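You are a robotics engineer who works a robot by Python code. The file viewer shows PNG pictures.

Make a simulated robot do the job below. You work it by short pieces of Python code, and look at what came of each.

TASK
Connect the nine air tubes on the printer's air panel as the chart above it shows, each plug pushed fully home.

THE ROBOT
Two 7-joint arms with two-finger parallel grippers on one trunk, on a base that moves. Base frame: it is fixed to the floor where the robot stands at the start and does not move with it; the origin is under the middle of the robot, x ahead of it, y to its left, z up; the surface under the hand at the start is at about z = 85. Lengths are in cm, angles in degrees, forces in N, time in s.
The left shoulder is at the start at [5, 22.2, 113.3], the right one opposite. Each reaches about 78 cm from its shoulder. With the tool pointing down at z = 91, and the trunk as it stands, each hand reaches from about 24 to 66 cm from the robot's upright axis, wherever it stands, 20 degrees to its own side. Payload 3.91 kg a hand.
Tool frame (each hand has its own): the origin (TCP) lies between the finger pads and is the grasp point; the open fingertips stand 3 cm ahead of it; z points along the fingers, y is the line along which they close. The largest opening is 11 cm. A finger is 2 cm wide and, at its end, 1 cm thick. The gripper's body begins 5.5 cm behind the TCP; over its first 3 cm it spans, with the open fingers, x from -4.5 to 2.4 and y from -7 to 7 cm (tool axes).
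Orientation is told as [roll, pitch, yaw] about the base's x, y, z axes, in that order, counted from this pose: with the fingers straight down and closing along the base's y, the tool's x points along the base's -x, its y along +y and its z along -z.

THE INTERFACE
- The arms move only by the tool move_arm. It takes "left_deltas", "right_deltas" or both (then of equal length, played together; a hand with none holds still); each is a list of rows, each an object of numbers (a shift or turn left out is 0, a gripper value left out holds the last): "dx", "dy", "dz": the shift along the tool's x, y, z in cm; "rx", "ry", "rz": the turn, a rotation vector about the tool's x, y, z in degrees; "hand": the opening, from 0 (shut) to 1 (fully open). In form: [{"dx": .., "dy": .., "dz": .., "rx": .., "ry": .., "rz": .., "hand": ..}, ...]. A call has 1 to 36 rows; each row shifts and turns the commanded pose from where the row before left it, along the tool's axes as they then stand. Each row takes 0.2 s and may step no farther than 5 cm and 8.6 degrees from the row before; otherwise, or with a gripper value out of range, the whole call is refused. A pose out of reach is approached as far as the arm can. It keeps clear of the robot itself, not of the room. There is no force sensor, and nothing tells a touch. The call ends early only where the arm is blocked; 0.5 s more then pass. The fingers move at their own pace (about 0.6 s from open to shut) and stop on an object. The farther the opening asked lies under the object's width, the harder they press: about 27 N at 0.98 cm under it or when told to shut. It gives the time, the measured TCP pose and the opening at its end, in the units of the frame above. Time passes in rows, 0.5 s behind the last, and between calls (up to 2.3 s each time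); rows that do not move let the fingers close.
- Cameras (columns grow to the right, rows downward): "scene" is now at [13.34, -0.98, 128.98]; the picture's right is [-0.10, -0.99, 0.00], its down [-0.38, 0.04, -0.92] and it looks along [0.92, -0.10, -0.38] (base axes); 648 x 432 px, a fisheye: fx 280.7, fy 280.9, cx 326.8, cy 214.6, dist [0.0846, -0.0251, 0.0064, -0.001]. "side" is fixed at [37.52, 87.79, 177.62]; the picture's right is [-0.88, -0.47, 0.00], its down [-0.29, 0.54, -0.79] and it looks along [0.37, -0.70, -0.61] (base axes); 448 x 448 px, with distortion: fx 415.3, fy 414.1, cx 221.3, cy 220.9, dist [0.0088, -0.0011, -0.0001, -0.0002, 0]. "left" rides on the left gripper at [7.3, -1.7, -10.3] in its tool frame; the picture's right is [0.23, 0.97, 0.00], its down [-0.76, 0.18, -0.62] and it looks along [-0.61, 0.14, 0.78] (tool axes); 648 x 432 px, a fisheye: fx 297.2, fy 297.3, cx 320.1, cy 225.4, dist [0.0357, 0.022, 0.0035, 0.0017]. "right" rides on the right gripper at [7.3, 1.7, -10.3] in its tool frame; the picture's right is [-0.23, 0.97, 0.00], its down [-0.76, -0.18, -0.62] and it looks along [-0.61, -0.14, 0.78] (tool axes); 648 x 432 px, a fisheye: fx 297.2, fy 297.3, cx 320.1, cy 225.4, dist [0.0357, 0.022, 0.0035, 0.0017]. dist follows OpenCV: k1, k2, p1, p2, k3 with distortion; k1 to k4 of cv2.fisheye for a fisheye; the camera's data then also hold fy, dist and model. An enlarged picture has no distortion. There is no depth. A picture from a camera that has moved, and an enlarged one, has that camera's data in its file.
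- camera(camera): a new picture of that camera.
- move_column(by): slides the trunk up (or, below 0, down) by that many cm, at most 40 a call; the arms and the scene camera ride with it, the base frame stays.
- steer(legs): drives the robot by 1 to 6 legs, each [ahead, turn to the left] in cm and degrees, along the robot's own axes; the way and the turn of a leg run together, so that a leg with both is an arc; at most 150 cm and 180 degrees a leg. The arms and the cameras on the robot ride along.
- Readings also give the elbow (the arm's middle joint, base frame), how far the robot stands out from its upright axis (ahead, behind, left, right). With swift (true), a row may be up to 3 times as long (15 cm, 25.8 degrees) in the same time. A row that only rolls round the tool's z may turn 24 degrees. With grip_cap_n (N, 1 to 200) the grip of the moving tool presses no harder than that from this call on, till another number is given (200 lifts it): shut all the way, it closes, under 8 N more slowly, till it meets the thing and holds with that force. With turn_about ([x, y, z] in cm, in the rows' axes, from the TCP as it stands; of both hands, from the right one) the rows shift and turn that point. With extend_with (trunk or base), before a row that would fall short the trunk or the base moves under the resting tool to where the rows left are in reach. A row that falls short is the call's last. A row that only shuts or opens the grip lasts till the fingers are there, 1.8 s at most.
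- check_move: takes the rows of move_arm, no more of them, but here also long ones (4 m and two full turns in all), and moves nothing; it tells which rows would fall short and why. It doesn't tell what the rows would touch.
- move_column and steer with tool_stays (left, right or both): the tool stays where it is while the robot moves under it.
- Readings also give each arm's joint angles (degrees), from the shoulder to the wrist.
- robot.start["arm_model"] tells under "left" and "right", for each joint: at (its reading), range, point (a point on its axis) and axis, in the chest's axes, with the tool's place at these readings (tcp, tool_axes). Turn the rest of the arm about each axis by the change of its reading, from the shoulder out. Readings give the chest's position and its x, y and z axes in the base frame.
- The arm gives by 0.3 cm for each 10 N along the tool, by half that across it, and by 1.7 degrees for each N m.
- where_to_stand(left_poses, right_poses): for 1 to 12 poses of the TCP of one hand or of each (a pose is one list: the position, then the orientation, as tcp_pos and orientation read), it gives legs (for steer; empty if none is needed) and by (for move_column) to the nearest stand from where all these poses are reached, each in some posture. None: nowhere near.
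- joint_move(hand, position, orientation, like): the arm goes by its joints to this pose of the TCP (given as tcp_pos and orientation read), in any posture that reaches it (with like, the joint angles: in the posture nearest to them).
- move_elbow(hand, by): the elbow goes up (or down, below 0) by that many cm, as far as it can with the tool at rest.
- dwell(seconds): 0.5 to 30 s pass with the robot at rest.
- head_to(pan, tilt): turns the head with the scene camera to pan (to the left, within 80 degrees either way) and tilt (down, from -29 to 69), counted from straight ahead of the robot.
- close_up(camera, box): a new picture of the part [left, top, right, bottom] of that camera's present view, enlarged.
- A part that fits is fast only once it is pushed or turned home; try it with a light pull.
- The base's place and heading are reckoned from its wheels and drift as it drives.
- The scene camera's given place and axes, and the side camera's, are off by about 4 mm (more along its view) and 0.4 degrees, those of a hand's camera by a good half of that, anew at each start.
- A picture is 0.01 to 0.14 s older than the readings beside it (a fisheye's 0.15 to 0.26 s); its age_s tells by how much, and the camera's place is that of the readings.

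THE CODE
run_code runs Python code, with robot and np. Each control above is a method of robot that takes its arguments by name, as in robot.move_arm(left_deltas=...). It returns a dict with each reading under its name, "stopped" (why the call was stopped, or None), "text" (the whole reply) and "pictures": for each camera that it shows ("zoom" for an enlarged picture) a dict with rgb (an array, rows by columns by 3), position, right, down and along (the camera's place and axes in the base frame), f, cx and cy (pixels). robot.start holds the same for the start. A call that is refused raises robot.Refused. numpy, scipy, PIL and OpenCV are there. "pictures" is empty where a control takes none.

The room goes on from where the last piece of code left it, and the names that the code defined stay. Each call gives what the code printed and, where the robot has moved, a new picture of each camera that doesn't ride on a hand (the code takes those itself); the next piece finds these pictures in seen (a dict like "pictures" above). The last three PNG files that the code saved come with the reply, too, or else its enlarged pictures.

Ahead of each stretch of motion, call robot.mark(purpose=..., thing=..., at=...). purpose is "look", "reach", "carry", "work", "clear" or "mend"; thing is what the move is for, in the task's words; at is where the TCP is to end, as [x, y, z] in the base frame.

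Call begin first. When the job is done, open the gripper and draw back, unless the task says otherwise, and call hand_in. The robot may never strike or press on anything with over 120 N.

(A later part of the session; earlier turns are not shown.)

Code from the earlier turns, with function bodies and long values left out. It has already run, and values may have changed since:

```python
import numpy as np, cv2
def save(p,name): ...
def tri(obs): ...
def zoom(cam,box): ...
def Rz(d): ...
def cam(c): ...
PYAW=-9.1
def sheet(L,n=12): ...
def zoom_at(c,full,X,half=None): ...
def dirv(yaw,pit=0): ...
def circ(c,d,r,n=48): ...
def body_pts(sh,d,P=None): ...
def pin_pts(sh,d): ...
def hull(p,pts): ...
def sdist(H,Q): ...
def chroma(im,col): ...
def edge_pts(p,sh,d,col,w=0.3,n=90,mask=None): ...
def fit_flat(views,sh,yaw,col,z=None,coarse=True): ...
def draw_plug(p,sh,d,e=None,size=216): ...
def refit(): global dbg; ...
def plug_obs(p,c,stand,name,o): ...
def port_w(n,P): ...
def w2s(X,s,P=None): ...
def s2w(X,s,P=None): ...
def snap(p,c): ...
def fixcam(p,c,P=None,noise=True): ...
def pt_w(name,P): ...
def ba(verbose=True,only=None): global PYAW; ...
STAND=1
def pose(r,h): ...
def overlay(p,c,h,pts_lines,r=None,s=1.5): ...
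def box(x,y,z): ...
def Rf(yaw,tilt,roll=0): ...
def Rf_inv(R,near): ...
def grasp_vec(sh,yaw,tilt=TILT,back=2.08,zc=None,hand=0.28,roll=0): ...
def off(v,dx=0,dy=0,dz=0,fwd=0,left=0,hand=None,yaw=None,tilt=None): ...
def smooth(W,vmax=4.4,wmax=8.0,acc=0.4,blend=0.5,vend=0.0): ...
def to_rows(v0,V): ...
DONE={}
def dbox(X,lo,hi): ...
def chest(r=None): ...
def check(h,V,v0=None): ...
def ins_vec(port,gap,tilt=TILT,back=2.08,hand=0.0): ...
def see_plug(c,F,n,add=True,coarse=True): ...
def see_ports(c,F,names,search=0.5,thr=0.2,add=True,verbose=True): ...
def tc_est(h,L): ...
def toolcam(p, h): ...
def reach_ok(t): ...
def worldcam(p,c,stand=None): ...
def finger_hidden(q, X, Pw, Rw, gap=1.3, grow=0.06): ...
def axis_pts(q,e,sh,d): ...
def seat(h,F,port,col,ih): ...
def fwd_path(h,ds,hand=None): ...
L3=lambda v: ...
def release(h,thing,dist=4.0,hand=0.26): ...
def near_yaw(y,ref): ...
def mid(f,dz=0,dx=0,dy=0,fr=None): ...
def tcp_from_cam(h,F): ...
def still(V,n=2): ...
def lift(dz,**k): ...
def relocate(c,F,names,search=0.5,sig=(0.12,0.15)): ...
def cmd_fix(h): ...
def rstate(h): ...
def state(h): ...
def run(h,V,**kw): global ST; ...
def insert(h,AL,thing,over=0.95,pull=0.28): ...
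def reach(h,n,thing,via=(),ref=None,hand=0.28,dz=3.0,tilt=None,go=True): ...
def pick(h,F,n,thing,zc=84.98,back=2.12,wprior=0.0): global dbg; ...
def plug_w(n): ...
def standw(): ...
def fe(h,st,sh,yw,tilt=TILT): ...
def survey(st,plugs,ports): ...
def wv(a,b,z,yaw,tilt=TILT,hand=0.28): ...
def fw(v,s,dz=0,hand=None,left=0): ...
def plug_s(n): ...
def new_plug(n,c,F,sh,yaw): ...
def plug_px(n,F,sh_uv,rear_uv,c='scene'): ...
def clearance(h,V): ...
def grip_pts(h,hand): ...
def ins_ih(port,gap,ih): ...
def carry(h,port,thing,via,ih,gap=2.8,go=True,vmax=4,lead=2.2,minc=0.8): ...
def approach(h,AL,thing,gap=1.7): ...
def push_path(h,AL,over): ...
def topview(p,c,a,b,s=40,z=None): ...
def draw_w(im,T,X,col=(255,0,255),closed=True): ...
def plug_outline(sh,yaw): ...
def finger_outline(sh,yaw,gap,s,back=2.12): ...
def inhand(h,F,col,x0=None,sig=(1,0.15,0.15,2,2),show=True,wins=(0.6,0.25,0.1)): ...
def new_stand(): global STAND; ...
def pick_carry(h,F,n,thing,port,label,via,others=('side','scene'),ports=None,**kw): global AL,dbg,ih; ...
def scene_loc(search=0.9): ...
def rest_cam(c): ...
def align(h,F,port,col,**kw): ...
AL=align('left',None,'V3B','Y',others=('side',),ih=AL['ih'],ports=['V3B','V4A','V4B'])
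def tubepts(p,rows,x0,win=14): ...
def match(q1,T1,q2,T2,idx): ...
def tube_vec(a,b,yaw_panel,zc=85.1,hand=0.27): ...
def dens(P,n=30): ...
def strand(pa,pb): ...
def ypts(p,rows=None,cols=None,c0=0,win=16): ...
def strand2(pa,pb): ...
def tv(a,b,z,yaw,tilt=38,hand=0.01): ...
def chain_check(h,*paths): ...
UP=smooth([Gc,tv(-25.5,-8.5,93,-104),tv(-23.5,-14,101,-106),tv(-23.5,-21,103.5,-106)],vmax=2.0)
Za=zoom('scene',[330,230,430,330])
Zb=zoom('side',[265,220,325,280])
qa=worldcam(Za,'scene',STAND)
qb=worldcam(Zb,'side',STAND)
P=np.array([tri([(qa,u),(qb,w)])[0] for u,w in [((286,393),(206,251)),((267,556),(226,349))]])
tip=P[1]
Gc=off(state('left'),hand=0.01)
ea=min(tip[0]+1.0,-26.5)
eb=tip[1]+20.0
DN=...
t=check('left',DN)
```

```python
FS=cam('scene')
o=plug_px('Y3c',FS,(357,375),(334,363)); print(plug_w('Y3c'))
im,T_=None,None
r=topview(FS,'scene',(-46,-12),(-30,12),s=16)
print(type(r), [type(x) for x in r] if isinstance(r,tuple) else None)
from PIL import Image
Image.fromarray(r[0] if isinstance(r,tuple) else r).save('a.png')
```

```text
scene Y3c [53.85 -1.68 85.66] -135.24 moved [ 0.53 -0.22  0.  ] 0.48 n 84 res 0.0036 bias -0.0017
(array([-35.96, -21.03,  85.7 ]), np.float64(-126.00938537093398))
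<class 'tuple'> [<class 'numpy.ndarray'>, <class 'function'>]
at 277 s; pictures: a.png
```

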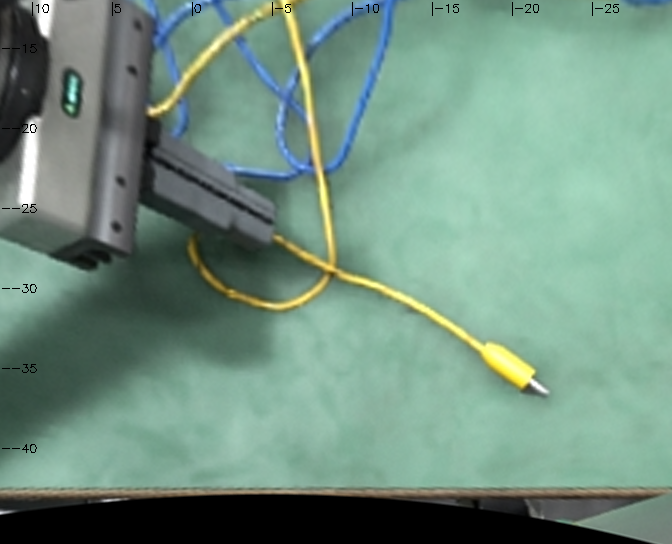

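```python
Gc=off(state('left'),hand=0.01)
E=tv(-24.3,1.2,87.8,-92)
DN=list(smooth([Gc,E],vmax=2.0))
V=DN+[E,off(E,hand=0.27),off(E,dz=1.5,hand=0.27)]
t=check('left',V)
if reach_ok(t):
    robot.mark(purpose='mend',thing='third yellow air tube, drawing its free plug away from the edge',at=L3(E))
    run('left',still(V,1))
    F=cam('left'); save(F,'a.png')
```

```text
rows 9 min clear panel/table/plugs/other hand [18.63  1.8  15.47 47.08] at [8 0 8 0]
every row is in reach
left t 279.4 at [  69.17   19.64   91.28 -101.16   38.3    -0.08] err [-0.   -0.01 -0.15  0.07  0.3  -0.08] gap 2.94 q [80.3, 46.7, -91.5, 108.6, -67.6, 59.9, -57.2] chest [32.93, 7.17, 113.42]
at 280 s; pictures: scene, side, a.png
```

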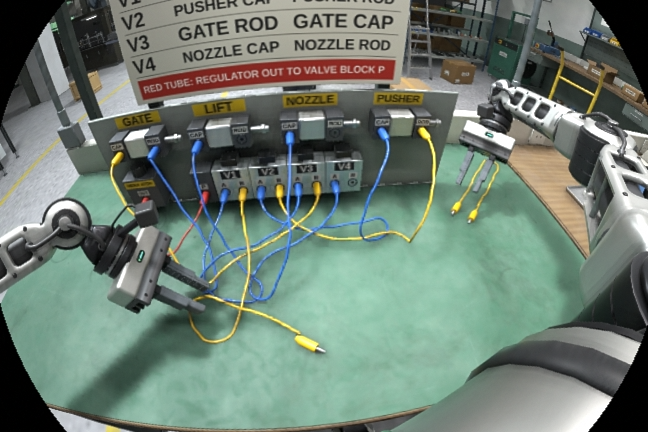

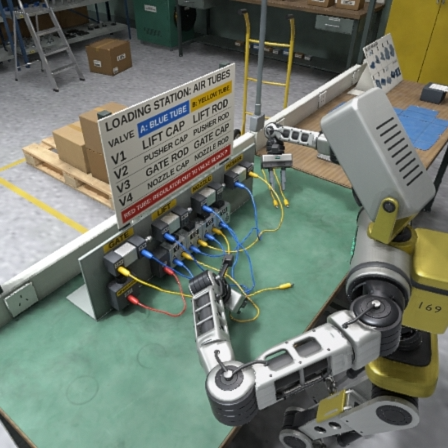

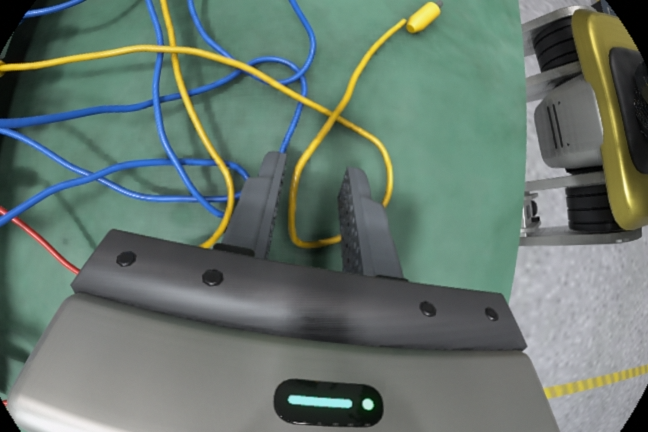

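```python
FS=cam('scene'); save(zoom('scene',[270,305,350,385]),'b.png')
o=plug_px('Y3d',FS,(319,347),(297,338)); print(plug_w('Y3d'))
if o['n']>50 and o['res']<0.02:
    F=reach('left','Y3d','third yellow air tube, second plug',via=[mid(0.4,2.0)],ref=-120,dz=2.6,hand=0.27)
    if F is not None:
        save(F,'a.png'); o=see_plug('left',F,'Y3d',add=False)
```

```text
scene Y3d [59.76  1.86 85.66] -132.61 moved [ 0.97 -0.58  0.  ] -4.21 n 75 res 0.0045 bias 0.0016
(array([-30.69, -16.59,  85.7 ]), np.float64(-123.38417364060916))
rows 7 min clear panel/table/plugs/other hand [17.53 -0.03 14.79 37.16] at [6 6 3 6]
every row is in reach
left t 281.9 at [  61.86    4.19   90.4  -132.8    37.8     0.  ] err [-0.03  0.02 -0.15 -0.19 -0.2   0.  ] gap 2.94 q [80.2, 16.1, -93.9, 101.9, -67.2, 65.5, -63.2] chest [32.97, 7.34, 113.27]
left Y3d [59.7   1.9  85.66] -132.32 moved [-0.06  0.04  0.  ] 0.3 n 86 res 0.0039 bias -0.0039
at 282 s; pictures: scene, side, b.png, a.png
```

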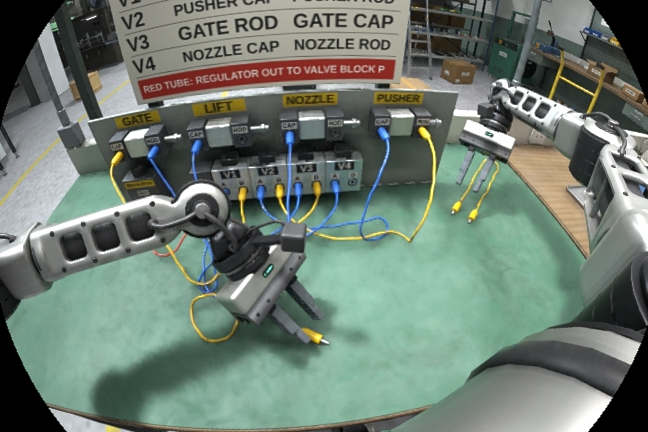

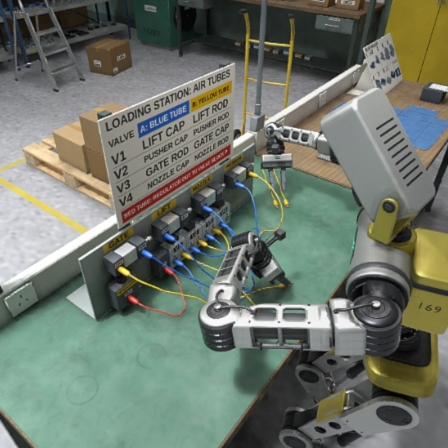

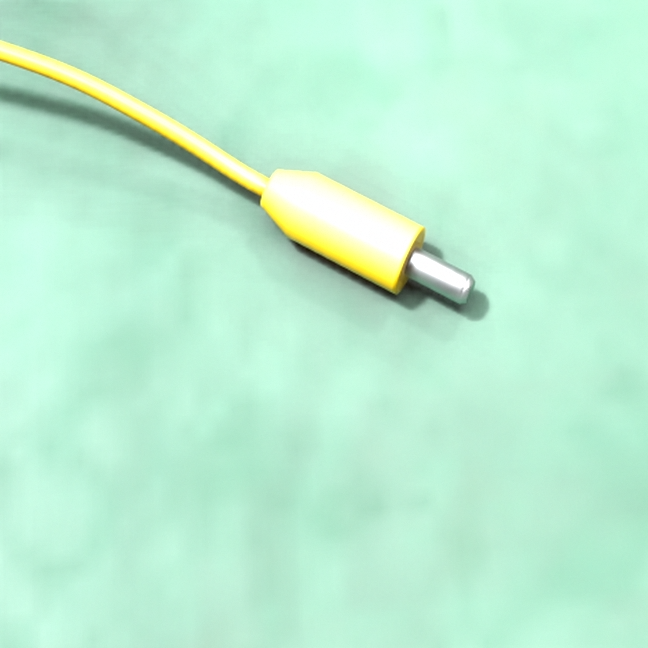

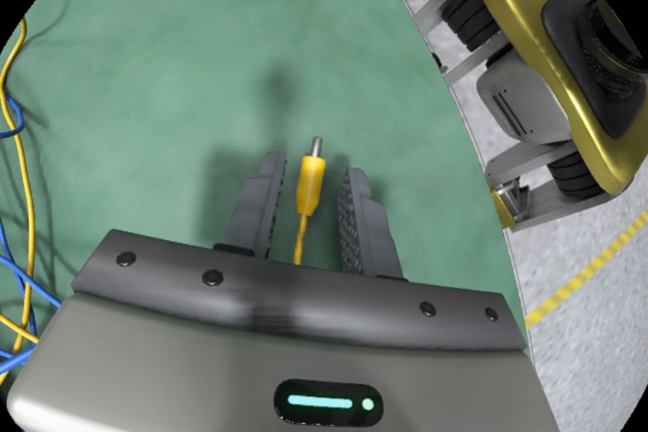

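```python
VIA=[lift(6),wv(-23,-11,100,-82,37,0),wv(-14.5,-7,105,-25,38,0)]
sh,yw=plug_s('Y3d'); g=grasp_vec(sh,near_yaw(yw,-120),hand=0)
V=smooth([g,off(g,dz=6)]+VIA[1:]+[ins_vec('LR',2.8),ins_vec('LR',-0.9)]); t=check('left',V)if False else check('left',V,g)
if reach_ok(t):
    F=pick_carry('left',F,'Y3d','third yellow air tube, second plug','LR','yellow air tube to LIFT ROD',VIA,others=('side','scene'),ports=['LR','NR'])
```

```text
rows 19 min clear panel/table/plugs/other hand [-0.4   1.7   5.13 37.27] at [18  0 18  0]
every row is in reach
left Y3d [59.7   1.9  85.66] -132.32 moved [-0.06  0.04  0.  ] 0.29 n 86 res 0.0038 bias -0.0038
left t 283.4 at [  61.83    4.11   87.79 -132.6    38.     -0.  ] err [ 0.06 -0.11 -0.11 -0.28 -0.   -0.  ] gap 1.25 q [77.5, 15.9, -95.7, 100.7, -69.6, 63.5, -64.7] chest [32.94, 7.36, 113.27]
in hand: ahead,left,up,yaw,pitch [ 2.15 -0.02  0.61  0.16 -0.33] n 127 res 0.2
rows 21 min clear panel/table/plugs/other hand [-0.43  1.45  5.11 37.34] at [20  0 20  0]
every row is in reach
clear [ 3.37  1.45  5.62 37.34] [19  0 19  0]
left t 287.9 at [ 85.96   8.68 104.21  -9.48  37.9    0.16] err [ 0.07 -0.1   0.08 -0.08 -0.1   0.16] gap 1.24 q [110.2, 8.4, -102.9, 88.8, -105.3, 64.2, 69.8] chest [32.76, 7.39, 112.97]
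scene on 2 ports, shift [ 0.03 -0.   -0.01 -0.01  0.08  0.05]
left LR 0.64 [0.02 0.11 0.02] | left NR 0.73 [ 0.03  0.17 -0.02] | 
camera shift [ 0.09  0.04 -0.03 -0.02  0.08 -0.  ]
in hand: ahead,left,up,yaw,pitch [ 2.15 -0.05  0.61 -0.61 -0.03] n 131 res 0.28
hand camera: shoulder [-2.78 -0.21  0.02] tip [-1.38 -0.24  0.02] yaw,pitch [-1.09 -0.17]
all cameras: shoulder [-2.78 -0.21  0.04] tip [-1.38 -0.24  0.03] yaw,pitch [-1.15 -0.52] n [131, 25, 11]
at 288 s; pictures: scene, side, a.png, b.png
```

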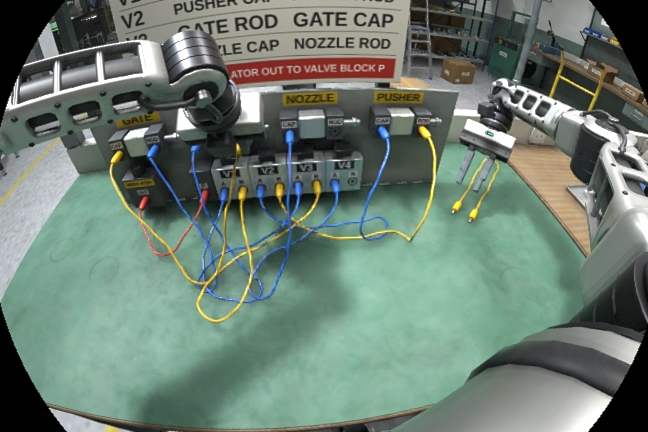

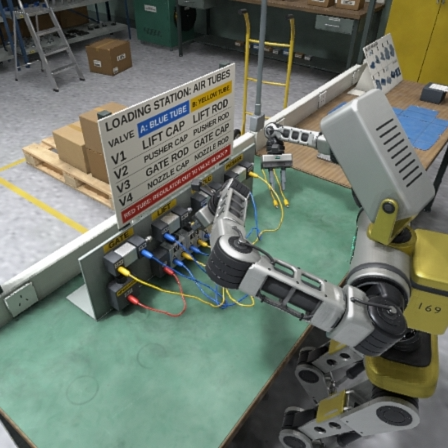

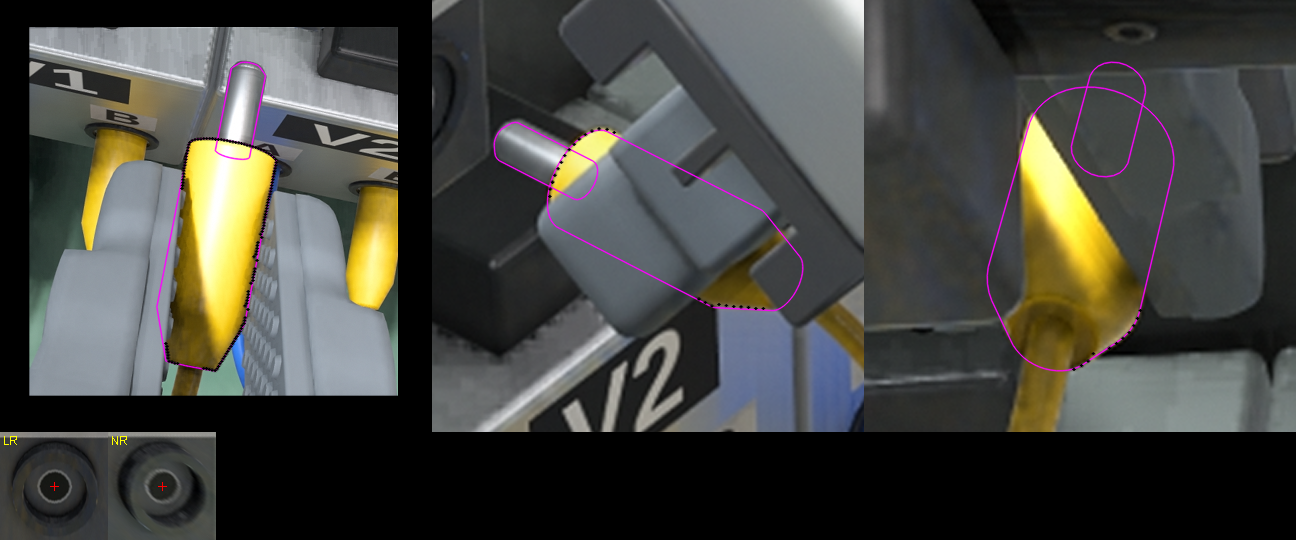

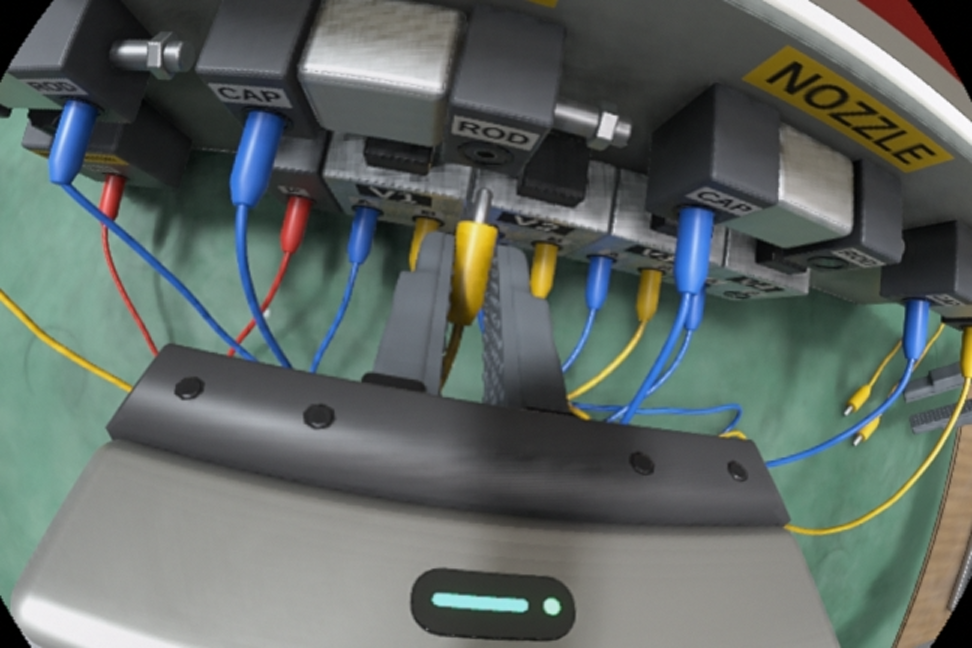

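```python
F,Zs=insert('left',AL,'yellow air tube to LIFT ROD',over=0.9); DONE['LR']='Y'; save(Zs,'a.png')
```

```text
left t 290.6 at [ 88.75   8.57 104.06  -9.92  38.1   -0.16] err [ 0.34 -0.05 -0.04 -0.5   0.11 -0.19] gap 1.24 q [108.2, 6.4, -102.5, 81.5, -104.6, 62.4, 64.3] chest [32.99, 7.21, 112.98]
hand is 0.06 cm from home pose (command -0.28 )
at 291 s; pictures: scene, side, a.png
```

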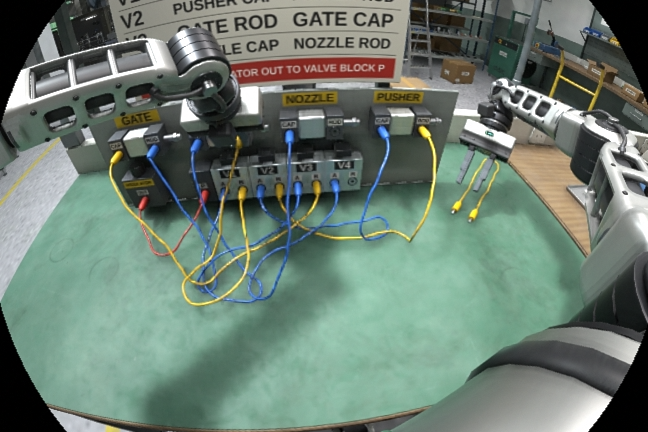

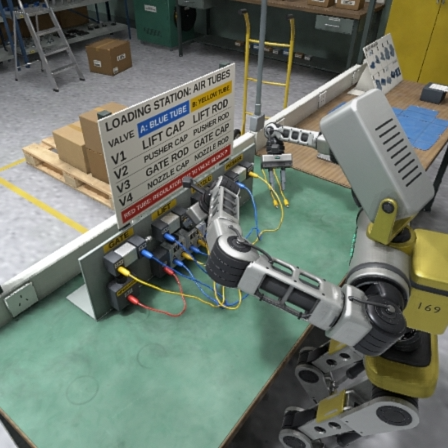

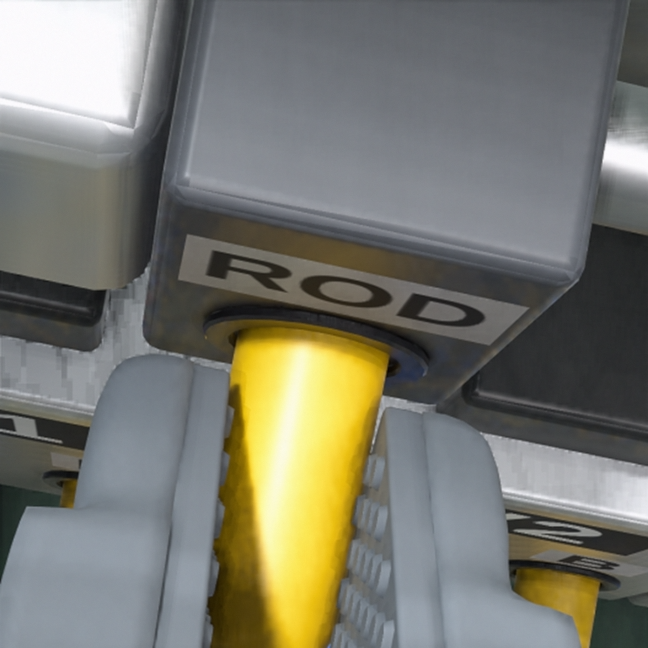

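```python
F=release('left','yellow air tube to LIFT ROD',dist=5)
v0=state('left')
PK=wv(-42,28,107,-24,30,0.26)
V=smooth([v0,wv(-14.5,-2,109.5,-5,36,0.26),wv(-27,14,109,-16,33,0.26),PK])
t=check('left',V)
if reach_ok(t):
    robot.mark(purpose='clear',thing='yellow air tube to LIFT ROD',at=L3(PK))
    run('left',still(V,1))
F=cam('right'); save(F,'a.png'); o=see_plug('right',F,'Y2a',add=False); print(rstate('right'),state('right'))
Za=zoom('scene',[310,110,520,270]); Zb=zoom('side',[195,155,305,265]); save(Za,'b.png'); save(Zb,'c.png')
```

```text
left t 292.4 at [ 85.93   9.08 108.56  -9.42  38.3   -0.16] err [ 0.23  0.01  0.21  0.    0.31 -0.18] gap 2.86 q [113.2, 9.6, -99.1, 87.4, -101.1, 67.5, 65.7] chest [33.01, 7.27, 113.06]
rows 14 min clear panel/table/plugs/other hand [ 5.29 18.9   4.57 39.23] at [ 0 13  0  0]
every row is in reach
left t 295.7 at [ 55.65  47.76 107.31 -33.4   30.1    0.17] err [-0.1   0.07  0.31 -0.17  0.1   0.17] gap 2.86 q [122.9, 110.3, -89.4, 129.9, -68.3, 92.4, -15.9] chest [33.02, 7.27, 113.03]
right Y2a [ 78.41 -33.53  85.66] 123.24 moved [0.21 0.28 0.  ] -0.88 n 86 res 0.0043 bias -0.0043
[ 79.72 -36.58  94.02 124.2   38.2   -0.     0.27] [ 79.91 -36.46  93.93 124.09  38.05  -0.     0.27]
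at 296 s; pictures: scene, side, a.png, b.png, c.png
```

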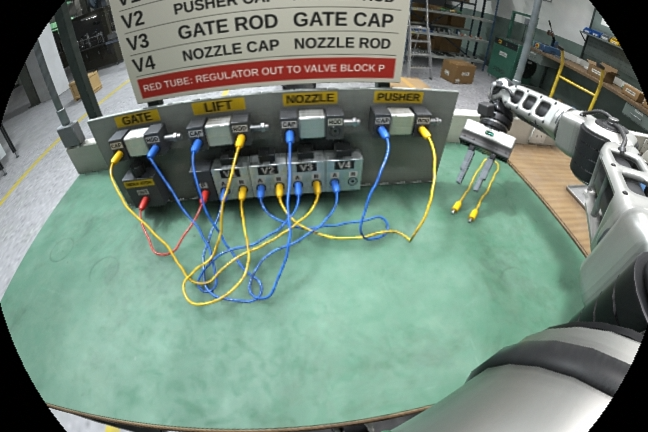

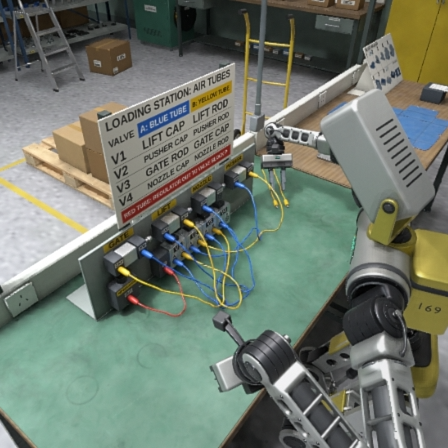

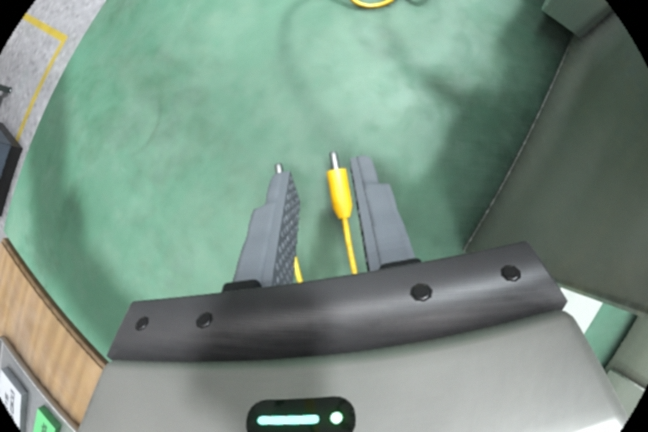

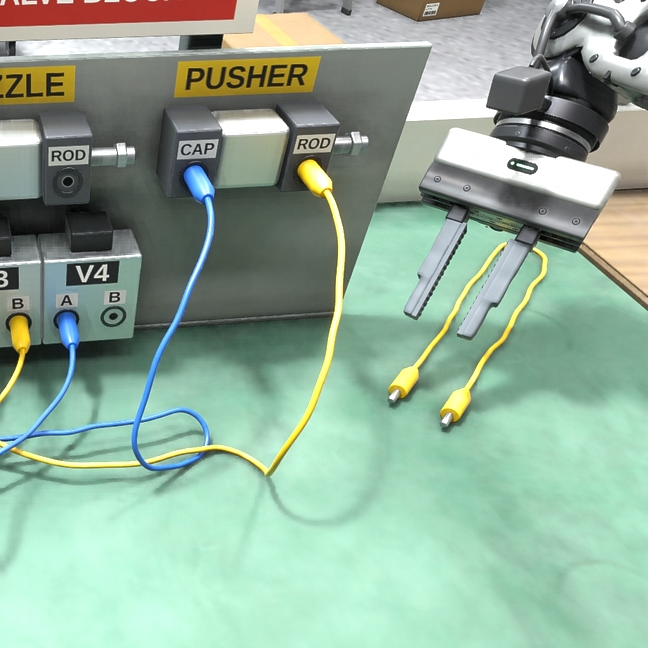

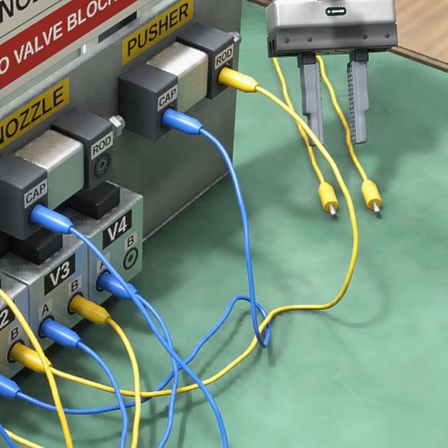

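```python
qa=worldcam(Za,'scene',STAND); qb=worldcam(Zb,'side',STAND)
print('PC'); print(strand2([(209,202),(210,235),(195,275),(172,325),(152,370),(138,415),(137,450),(155,468),(185,463),(207,440)],[(203,131),(222,150),(238,185),(247,230),(250,280),(256,325),(264,345),(269,335),(262,310),(245,297)]).round(1))
print('PR'); print(strand2([(328,195),(340,235),(340,290),(334,340),(318,390),(298,430),(272,468),(250,458),(215,448),(160,457)],[(258,89),(290,110),(325,150),(348,195),(356,240),(348,285),(330,306),(300,308),(270,318),(250,348),(215,378)]).round(1))
```

```text
PC
[[ -4.  -31.2 101.9   0.1]
 [ -6.1 -30.9 100.7   0.2]
 [ -8.6 -29.4  99.5   0.2]
 [-10.7 -27.7  97.2   0.1]
 [-11.8 -26.5  94.6   0.2]
 [-13.5 -25.4  92.3   0.1]
 [-13.9 -25.5  89.4   0. ]
 [-13.5 -27.2  86.9   0.2]
 [-11.4 -30.2  84.6   0. ]
 [-10.2 -32.   85.7   0. ]]
PR
[[ -4.3 -39.1 102.1   0. ]
 [ -7.9 -38.7 101.3   0.1]
 [-12.1 -37.3 100.2   0.3]
 [-14.3 -36.6  98.1   0.2]
 [-15.9 -35.6  95.7   0.3]
 [-16.6 -34.8  93.    0.1]
 [ -5.2 -41.1  75.6   0. ]
 [-11.1 -35.3  84.3   0. ]
 [-19.6 -28.2  95.5   0. ]
 [-12.2 -27.9  86.5   0.1]]
at 296 s; pictures: none, as the robot has not moved
```

```python
sh,yw=plug_s('Y2a'); g=grasp_vec(sh,near_yaw(yw,130),hand=0)
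VIA=[lift(6),wv(-16,-45,99,128,37,0),wv(-21,-34,103,108,36,0),wv(-17.5,-24,106,72,35,0),wv(-12,-22,104,28,36,0),wv(-9.5,-23.5,97.5,5,38,0)]
V=smooth([g,off(g,dz=6)]+VIA[1:]+[ins_vec('V4B',2.8)])
P=[g]+list(V)+[ins_vec('V4B',-0.9)]
t=check('right',P); print(len(V))
C=clearance('right',V)
for v,c in zip(V,C): print(np.r_[s2w(v[:3],STAND),v[3]-PYAW].round(1),c.round(1))
```

```text
rows 25 min clear panel/table/plugs/other hand [-0.4  -0.03  0.9  49.13] at [24  0 24 20]
every row is in reach
23
[ -4.6 -51.1  89.7 133.3] [ 3.9  1.7  7.9 82.1]
[ -5.3 -50.7  93.  133. ] [ 3.7  5.   8.2 81.4]
[ -8.5 -49.1  95.6 131.5] [ 4.1  7.6  6.3 78.4]
[-12.  -47.1  97.2 129.7] [ 5.7  9.3  5.7 75. ]
[-15.1 -44.5  98.8 126.3] [ 7.7 10.8  6.6 71.4]
[-17.6 -41.2 100.4 121. ] [ 9.9 12.4  7.5 67.4]
[-19.3 -37.4 101.8 113.8] [11.7 13.7  9.2 63.3]
[-19.9 -34.1 102.9 105.9] [13.2 14.9 10.7 60. ]
[-19.8 -31.3 103.8  97.9] [13.9 15.8 11.8 57.2]
[-19.2 -29.  104.5  89.9] [14.  16.5 11.8 55. ]
[-18.4 -27.  105.   81.9] [14.1 17.  11.9 53.4]
[-17.6 -25.5 105.3  73.9] [14.  17.3 12.  52.4]
[-16.7 -24.3 105.4  65.9] [13.7 17.4 12.1 51.8]
[-15.7 -23.5 105.3  57.9] [12.9 17.3 11.9 51. ]
[-14.7 -23.  105.   49.9] [11.8 17.  11.  50.4]
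[-13.8 -22.7 104.5  42. ] [10.7 16.5 10.2 50. ]
[-12.8 -22.5 103.8  34. ] [ 9.7 15.8  9.3 49.9]
[-11.8 -22.4 102.8  26. ] [ 8.8 14.8  8.3 49.8]
[-10.9 -22.7 101.2  18. ] [ 7.9 13.2  7.8 49.4]
[ -9.9 -23.3  98.7  10.1] [ 7.2 10.7  7.3 49.1]
[ -8.1 -24.8  95.4   3.1] [ 5.3  7.4  3.6 49.7]
[ -6.6 -26.1  93.2   0.9] [ 3.9  5.2  1.2 50.9]
[ -5.9 -26.6  92.2   0. ] [ 3.3  4.3  1.4 51.5]
at 296 s; pictures: scene, side
```

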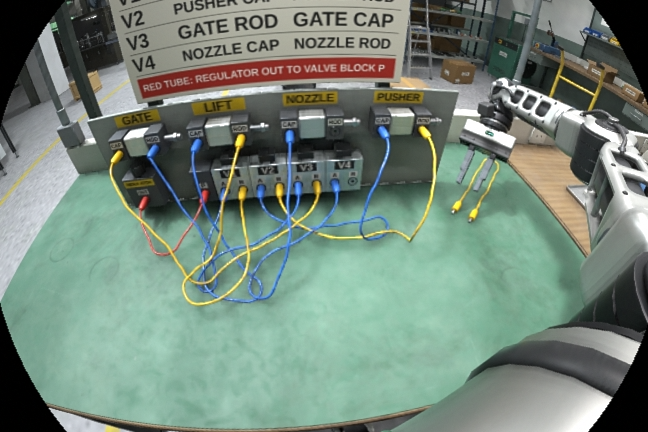

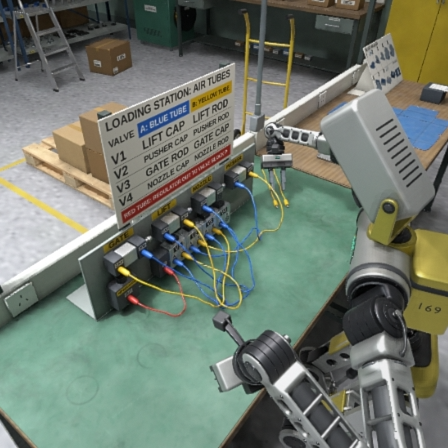

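```python
VIA=[lift(6),wv(-17,-45.5,99.5,128,37,0),wv(-22,-34,103.5,108,36,0),wv(-17.5,-24,106,72,35,0),wv(-12,-22,104,28,36,0),wv(-9.5,-23.5,97.5,5,38,0)]
V=smooth([g,off(g,dz=6)]+VIA[1:]+[ins_vec('V4B',2.8)])
t=check('right',[g]+list(V))
if reach_ok(t):
    F=pick_carry('right',F,'Y2a','last yellow air tube, first plug','V4B','yellow air tube to V4 B',VIA,others=('side','scene'),ports=['V4B'])
```

```text
rows 25 min clear panel/table/plugs/other hand [ 3.3  -0.03  1.22 49.12] at [24  0 23 21]
every row is in reach
right Y2a [ 78.41 -33.53  85.66] 123.24 moved [0.22 0.28 0.  ] -0.88 n 86 res 0.0042 bias -0.0042
right t 297.6 at [ 80.18 -36.35  87.89 123.2   38.2   -0.  ] err [ 0.03 -0.14 -0.01 -0.04  0.2  -0.  ] gap 1.26 q [80.6, 61.2, -100.9, 38.2, -52.8, 104.1, -139.4] chest [32.99, 7.28, 113.04]
in hand: ahead,left,up,yaw,pitch [2.21 0.06 0.67 0.64 0.35] n 128 res 0.29
rows 27 min clear panel/table/plugs/other hand [-0.39  1.45  0.94 48.97] at [26  0 26 21]
every row is in reach
clear [ 3.41  1.45  1.46 48.97] [25  0 25 21]
right t 303.3 at [ 82.47 -12.02  92.14  -9.9   38.1   -0.  ] err [ 0.01 -0.02 -0.14 -0.03  0.1  -0.  ] gap 1.25 q [89.0, 60.7, -102.0, 124.4, -136.5, 77.3, 90.6] chest [32.89, 7.45, 113.17]
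scene on 1 ports, shift [ 0.03  0.   -0.   -0.01  0.11  0.03]
right V4B 0.53 [0.01 0.04 0.08] | 
camera shift [ 0.05  0.02  0.01 -0.01  0.02  0.01]
in hand: ahead,left,up,yaw,pitch [2.19 0.1  0.64 1.38 0.5 ] n 113 res 0.22
hand camera: shoulder [-2.68 -0.06 -0.19] tip [-1.28 -0.05 -0.18] yaw,pitch [0.73 0.52]
all cameras: shoulder [-2.68 -0.07 -0.15] tip [-1.28 -0.05 -0.12] yaw,pitch [0.7  1.26] n [113, 27, 3]
at 303 s; pictures: scene, side, a.png, b.png
```

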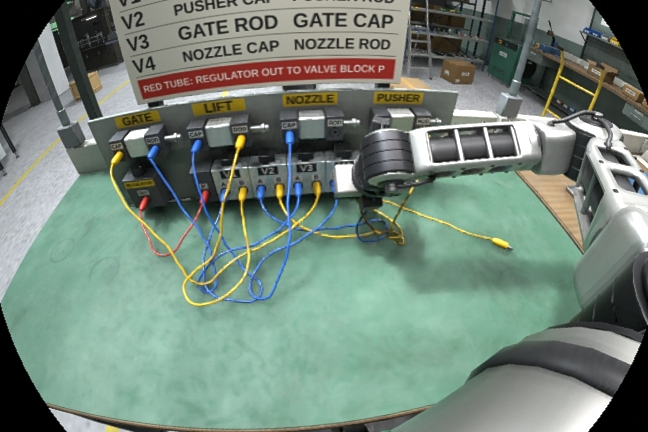

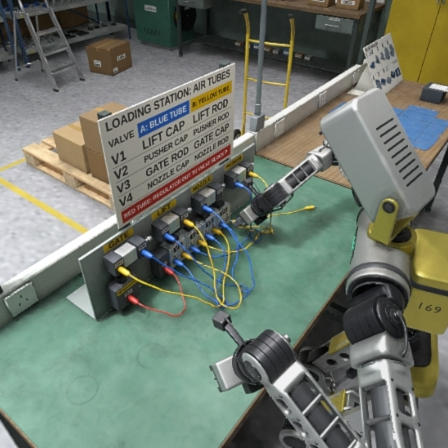

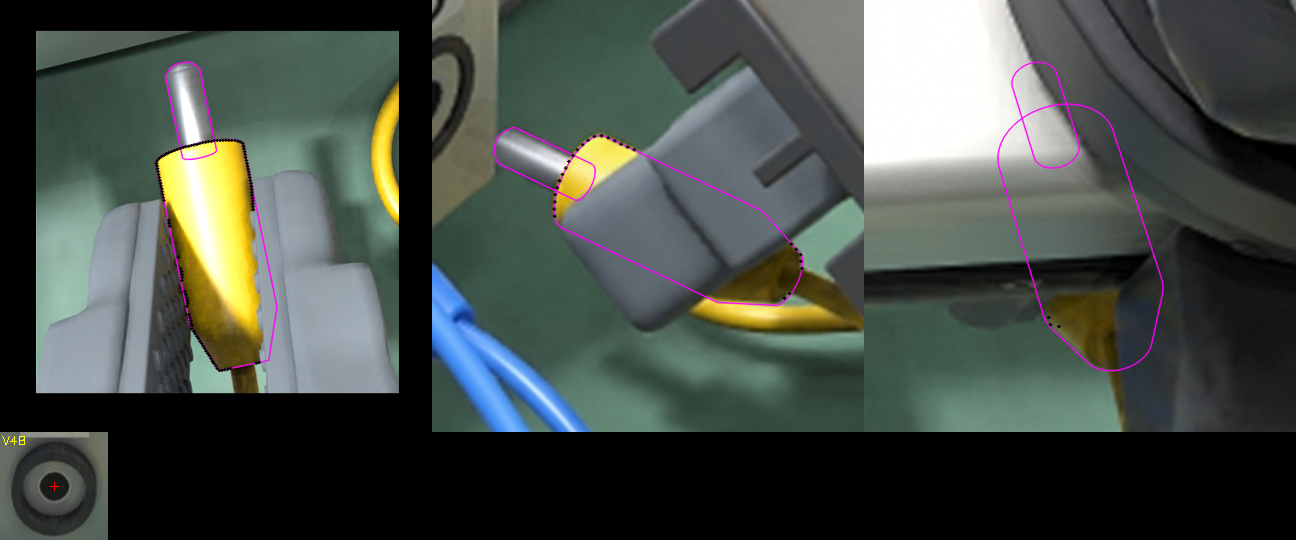

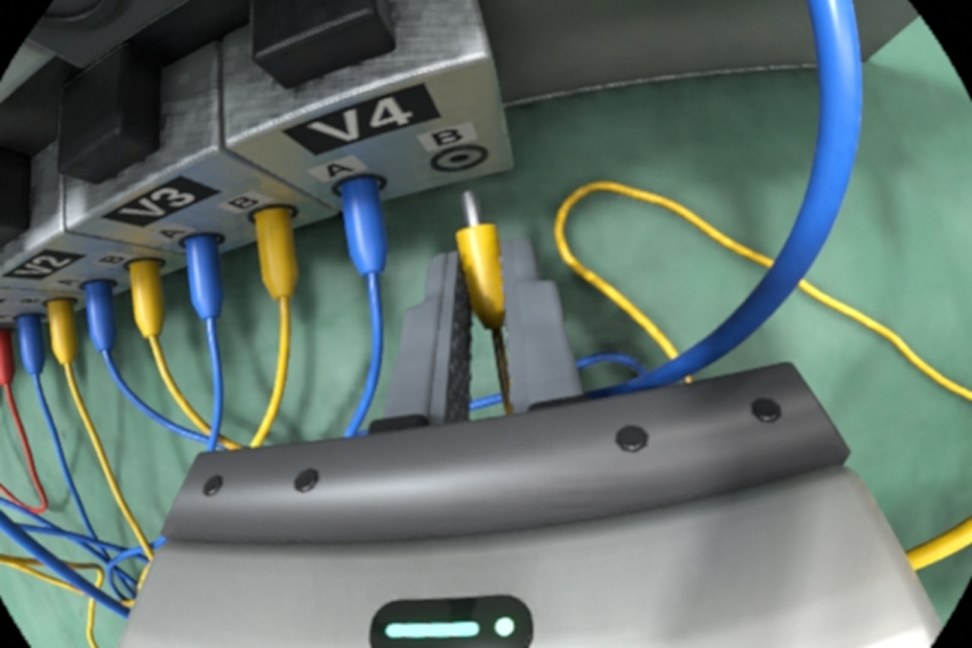

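```python
F,Zs=insert('right',AL,'yellow air tube to V4 B',over=0.9); DONE['V4B']='Y'; save(Zs,'a.png'); save(F,'b.png')
```

```text
right t 305.8 at [ 85.28 -12.25  92.24  -9.94  37.9    0.08] err [ 0.44  0.07 -0.18 -0.06 -0.11  0.09] gap 1.25 q [88.7, 59.5, -100.5, 118.8, -134.9, 74.8, 86.8] chest [33.11, 7.27, 113.24]
hand is 0.14 cm from home pose (command -0.28 )
at 306 s; pictures: scene, side, a.png, b.png
```

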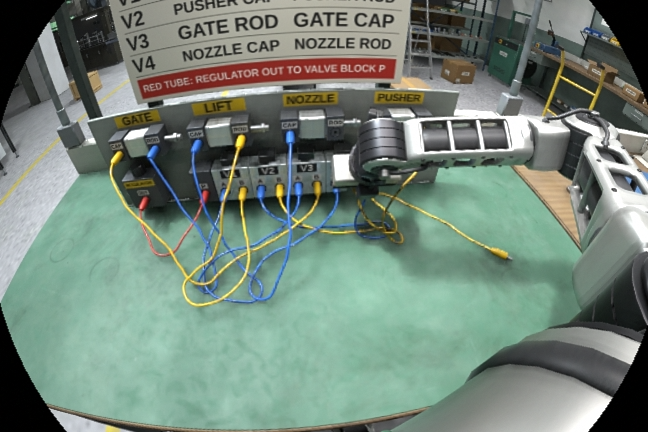

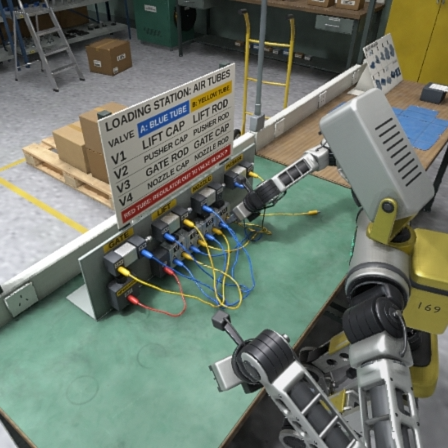

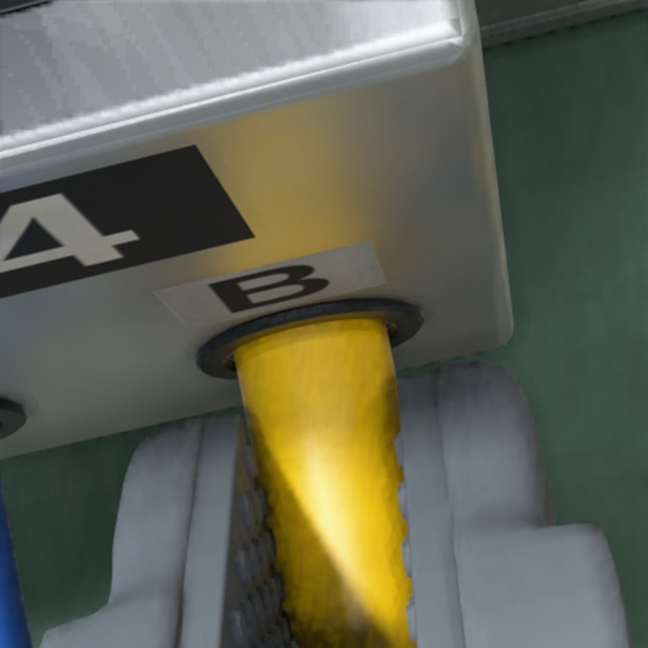

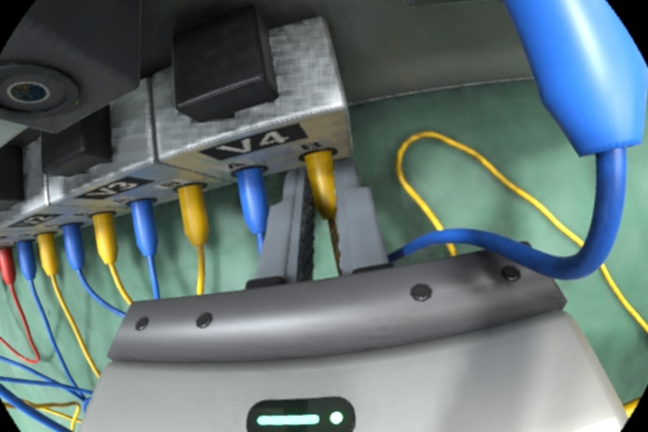

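```python
F=release('right','yellow air tube to V4 B',dist=5)
save(F,'a.png'); FS=cam('scene')
Za=zoom('scene',[330,150,530,300]); Zb=zoom('side',[215,165,330,260]); save(Za,'b.png'); save(Zb,'c.png')
```

```text
right t 307.8 at [ 82.19 -11.65  96.59  -9.9   38.1    0.  ] err [ 0.06  0.2  -0.08 -0.02  0.09  0.01] gap 2.85 q [92.8, 61.6, -96.8, 126.6, -129.6, 82.2, 87.2] chest [32.92, 7.35, 113.19]
at 308 s; pictures: scene, side, a.png, b.png, c.png
```

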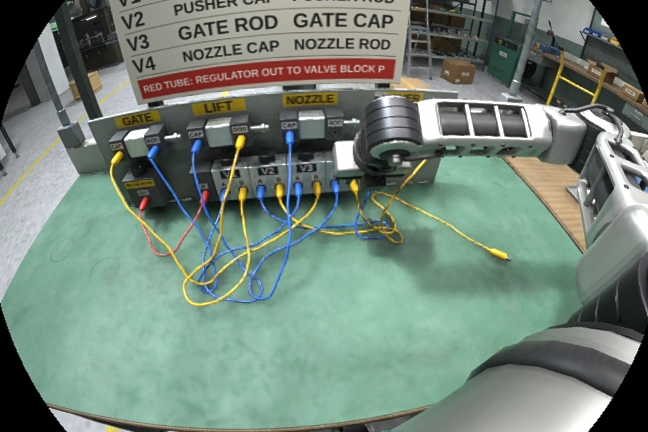

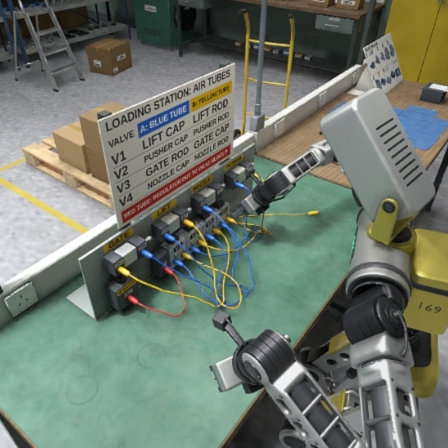

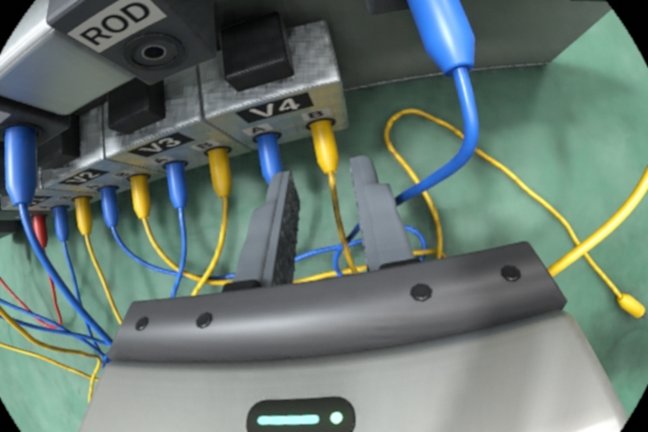

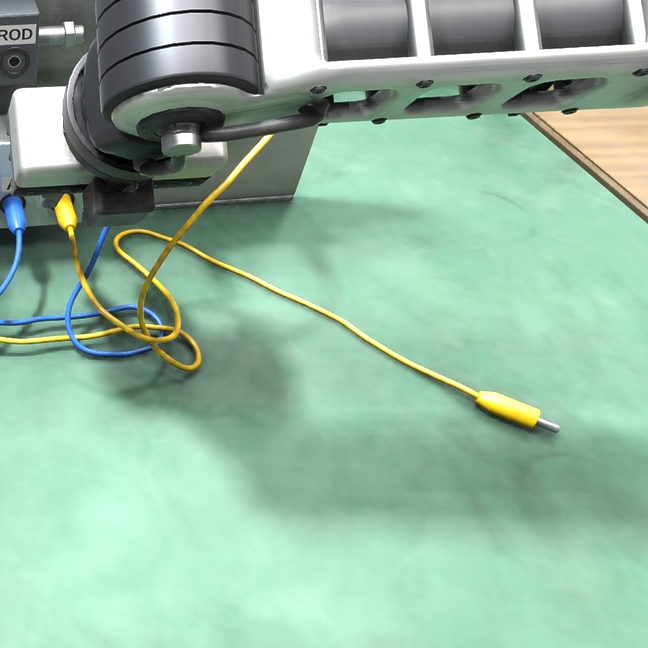

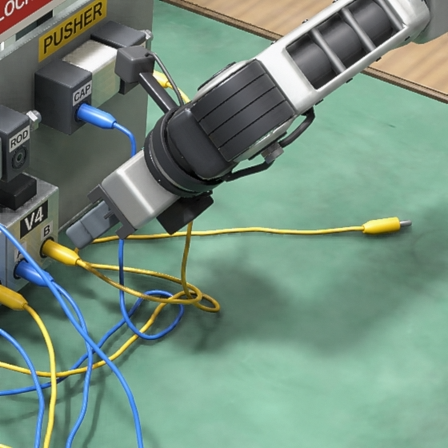

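```python
o=plug_px('Y2c',FS,(505,257),(491,251)); print(plug_w('Y2c'))
shw,yww=plug_w('Y2c'); st=standw()
for h in ('left','right'): print(h,[fe(h,st,shw,yww,t) for t in (38,32,26)])
print([j['range'] for j in robot.start['arm_model']['right']['joints']] if isinstance(robot.start['arm_model']['right'],dict) and 'joints' in robot.start['arm_model']['right'] else robot.start['arm_model']['right'])
sh,yw=plug_s('Y2c'); v0=state('right')
for ref,via in [(230,[wv(-11,-24,104,15,37),wv(-17.5,-26,106,72,35),wv(-23,-38,105,135,35),wv(-22,-51,99,200,36)]),(-130,[wv(-11,-26,105,-10,37),wv(-15,-38,107,-45,35),wv(-18,-50,101,-95,36)])]:
    g=grasp_vec(sh,near_yaw(yw,ref)); V=smooth([v0]+via+[off(g,dz=2.8)]); print(ref,len(V))
    P=list(V)[::2]+[g] if len(V)>34 else list(V)+[g]
    check('right',P)
```

```text
scene Y2c [ 63.54 -36.78  85.66] -139.46 moved [-0.1  -0.01  0.  ] -1.57 n 86 res 0.0038 bias 0.0023
(array([-20.76, -54.12,  85.7 ]), np.float64(-130.23431316222738))
left [-99, -99, -99]
right [22, 30, 30]
{'at': [89.17, 39.53, -78.17, 103.16, -88.04, 101.16, -116.25], 'range': [[-66.0, 170.0], [-23.0, 147.0], [-147.0, 147.0], [2.0, 144.0], [-164.0, 164.0], [-115.0, 115.0], [-172.0, 172.0]], 'point': [[5.0, -15.78, 0.0], [5.0, -22.22, 0.0], [11.89, -27.91, -0.1], [29.2, -39.66, 0.06], [34.99, -32.44, 1.91], [43.48, -15.21, 5.69], [43.49, -15.21, 0.19]], 'axis': [[0.0, -1.0, 0.0], [-0.0145, 0.0, -0.9999], [0.7712, -0.6365, -0.0112], [-0.1163, -0.1581, 0.9806], [0.4339, 0.88, 0.1933], [-0.8969, 0.4423, -0.0002], [0.0001, -0.0002, -1.0]], 'slides': [False, False, False, False, False, False, False], 'tcp': [43.49, -15.21, -13.31], 'tool_axes': [[-1.0, -0.0001, -0.0001], [-0.0001, 1.0, -0.0002], [0.0001, -0.0002, -1.0]]}
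230 31
rows 32 min clear panel/table/plugs/other hand [ 4.7  -0.03  3.18 50.86] at [ 0 31 31  1]
right hand would fall short: row 29, 30, 31 (row 29: joint 6, 7 at its end (1 is at the shoulder); short by 2.4 cm and 8.0 degrees; another posture of the arm reaches the last pose; with extend_with the robot looks for a place from which the rows are in reach)
-130 19
rows 20 min clear panel/table/plugs/other hand [ 4.67 -0.03  3.18 48.85] at [ 0 19 19  2]
right hand would fall short: row 13, 14 (row 13: joint 3, 6 at its end (1 is at the shoulder); short by 1.5 cm and 6.0 degrees; another posture of the arm reaches the last pose; with extend_with the robot looks for a place from which the rows are in reach)
at 308 s; pictures: scene, side, 1120_zoom.png
```

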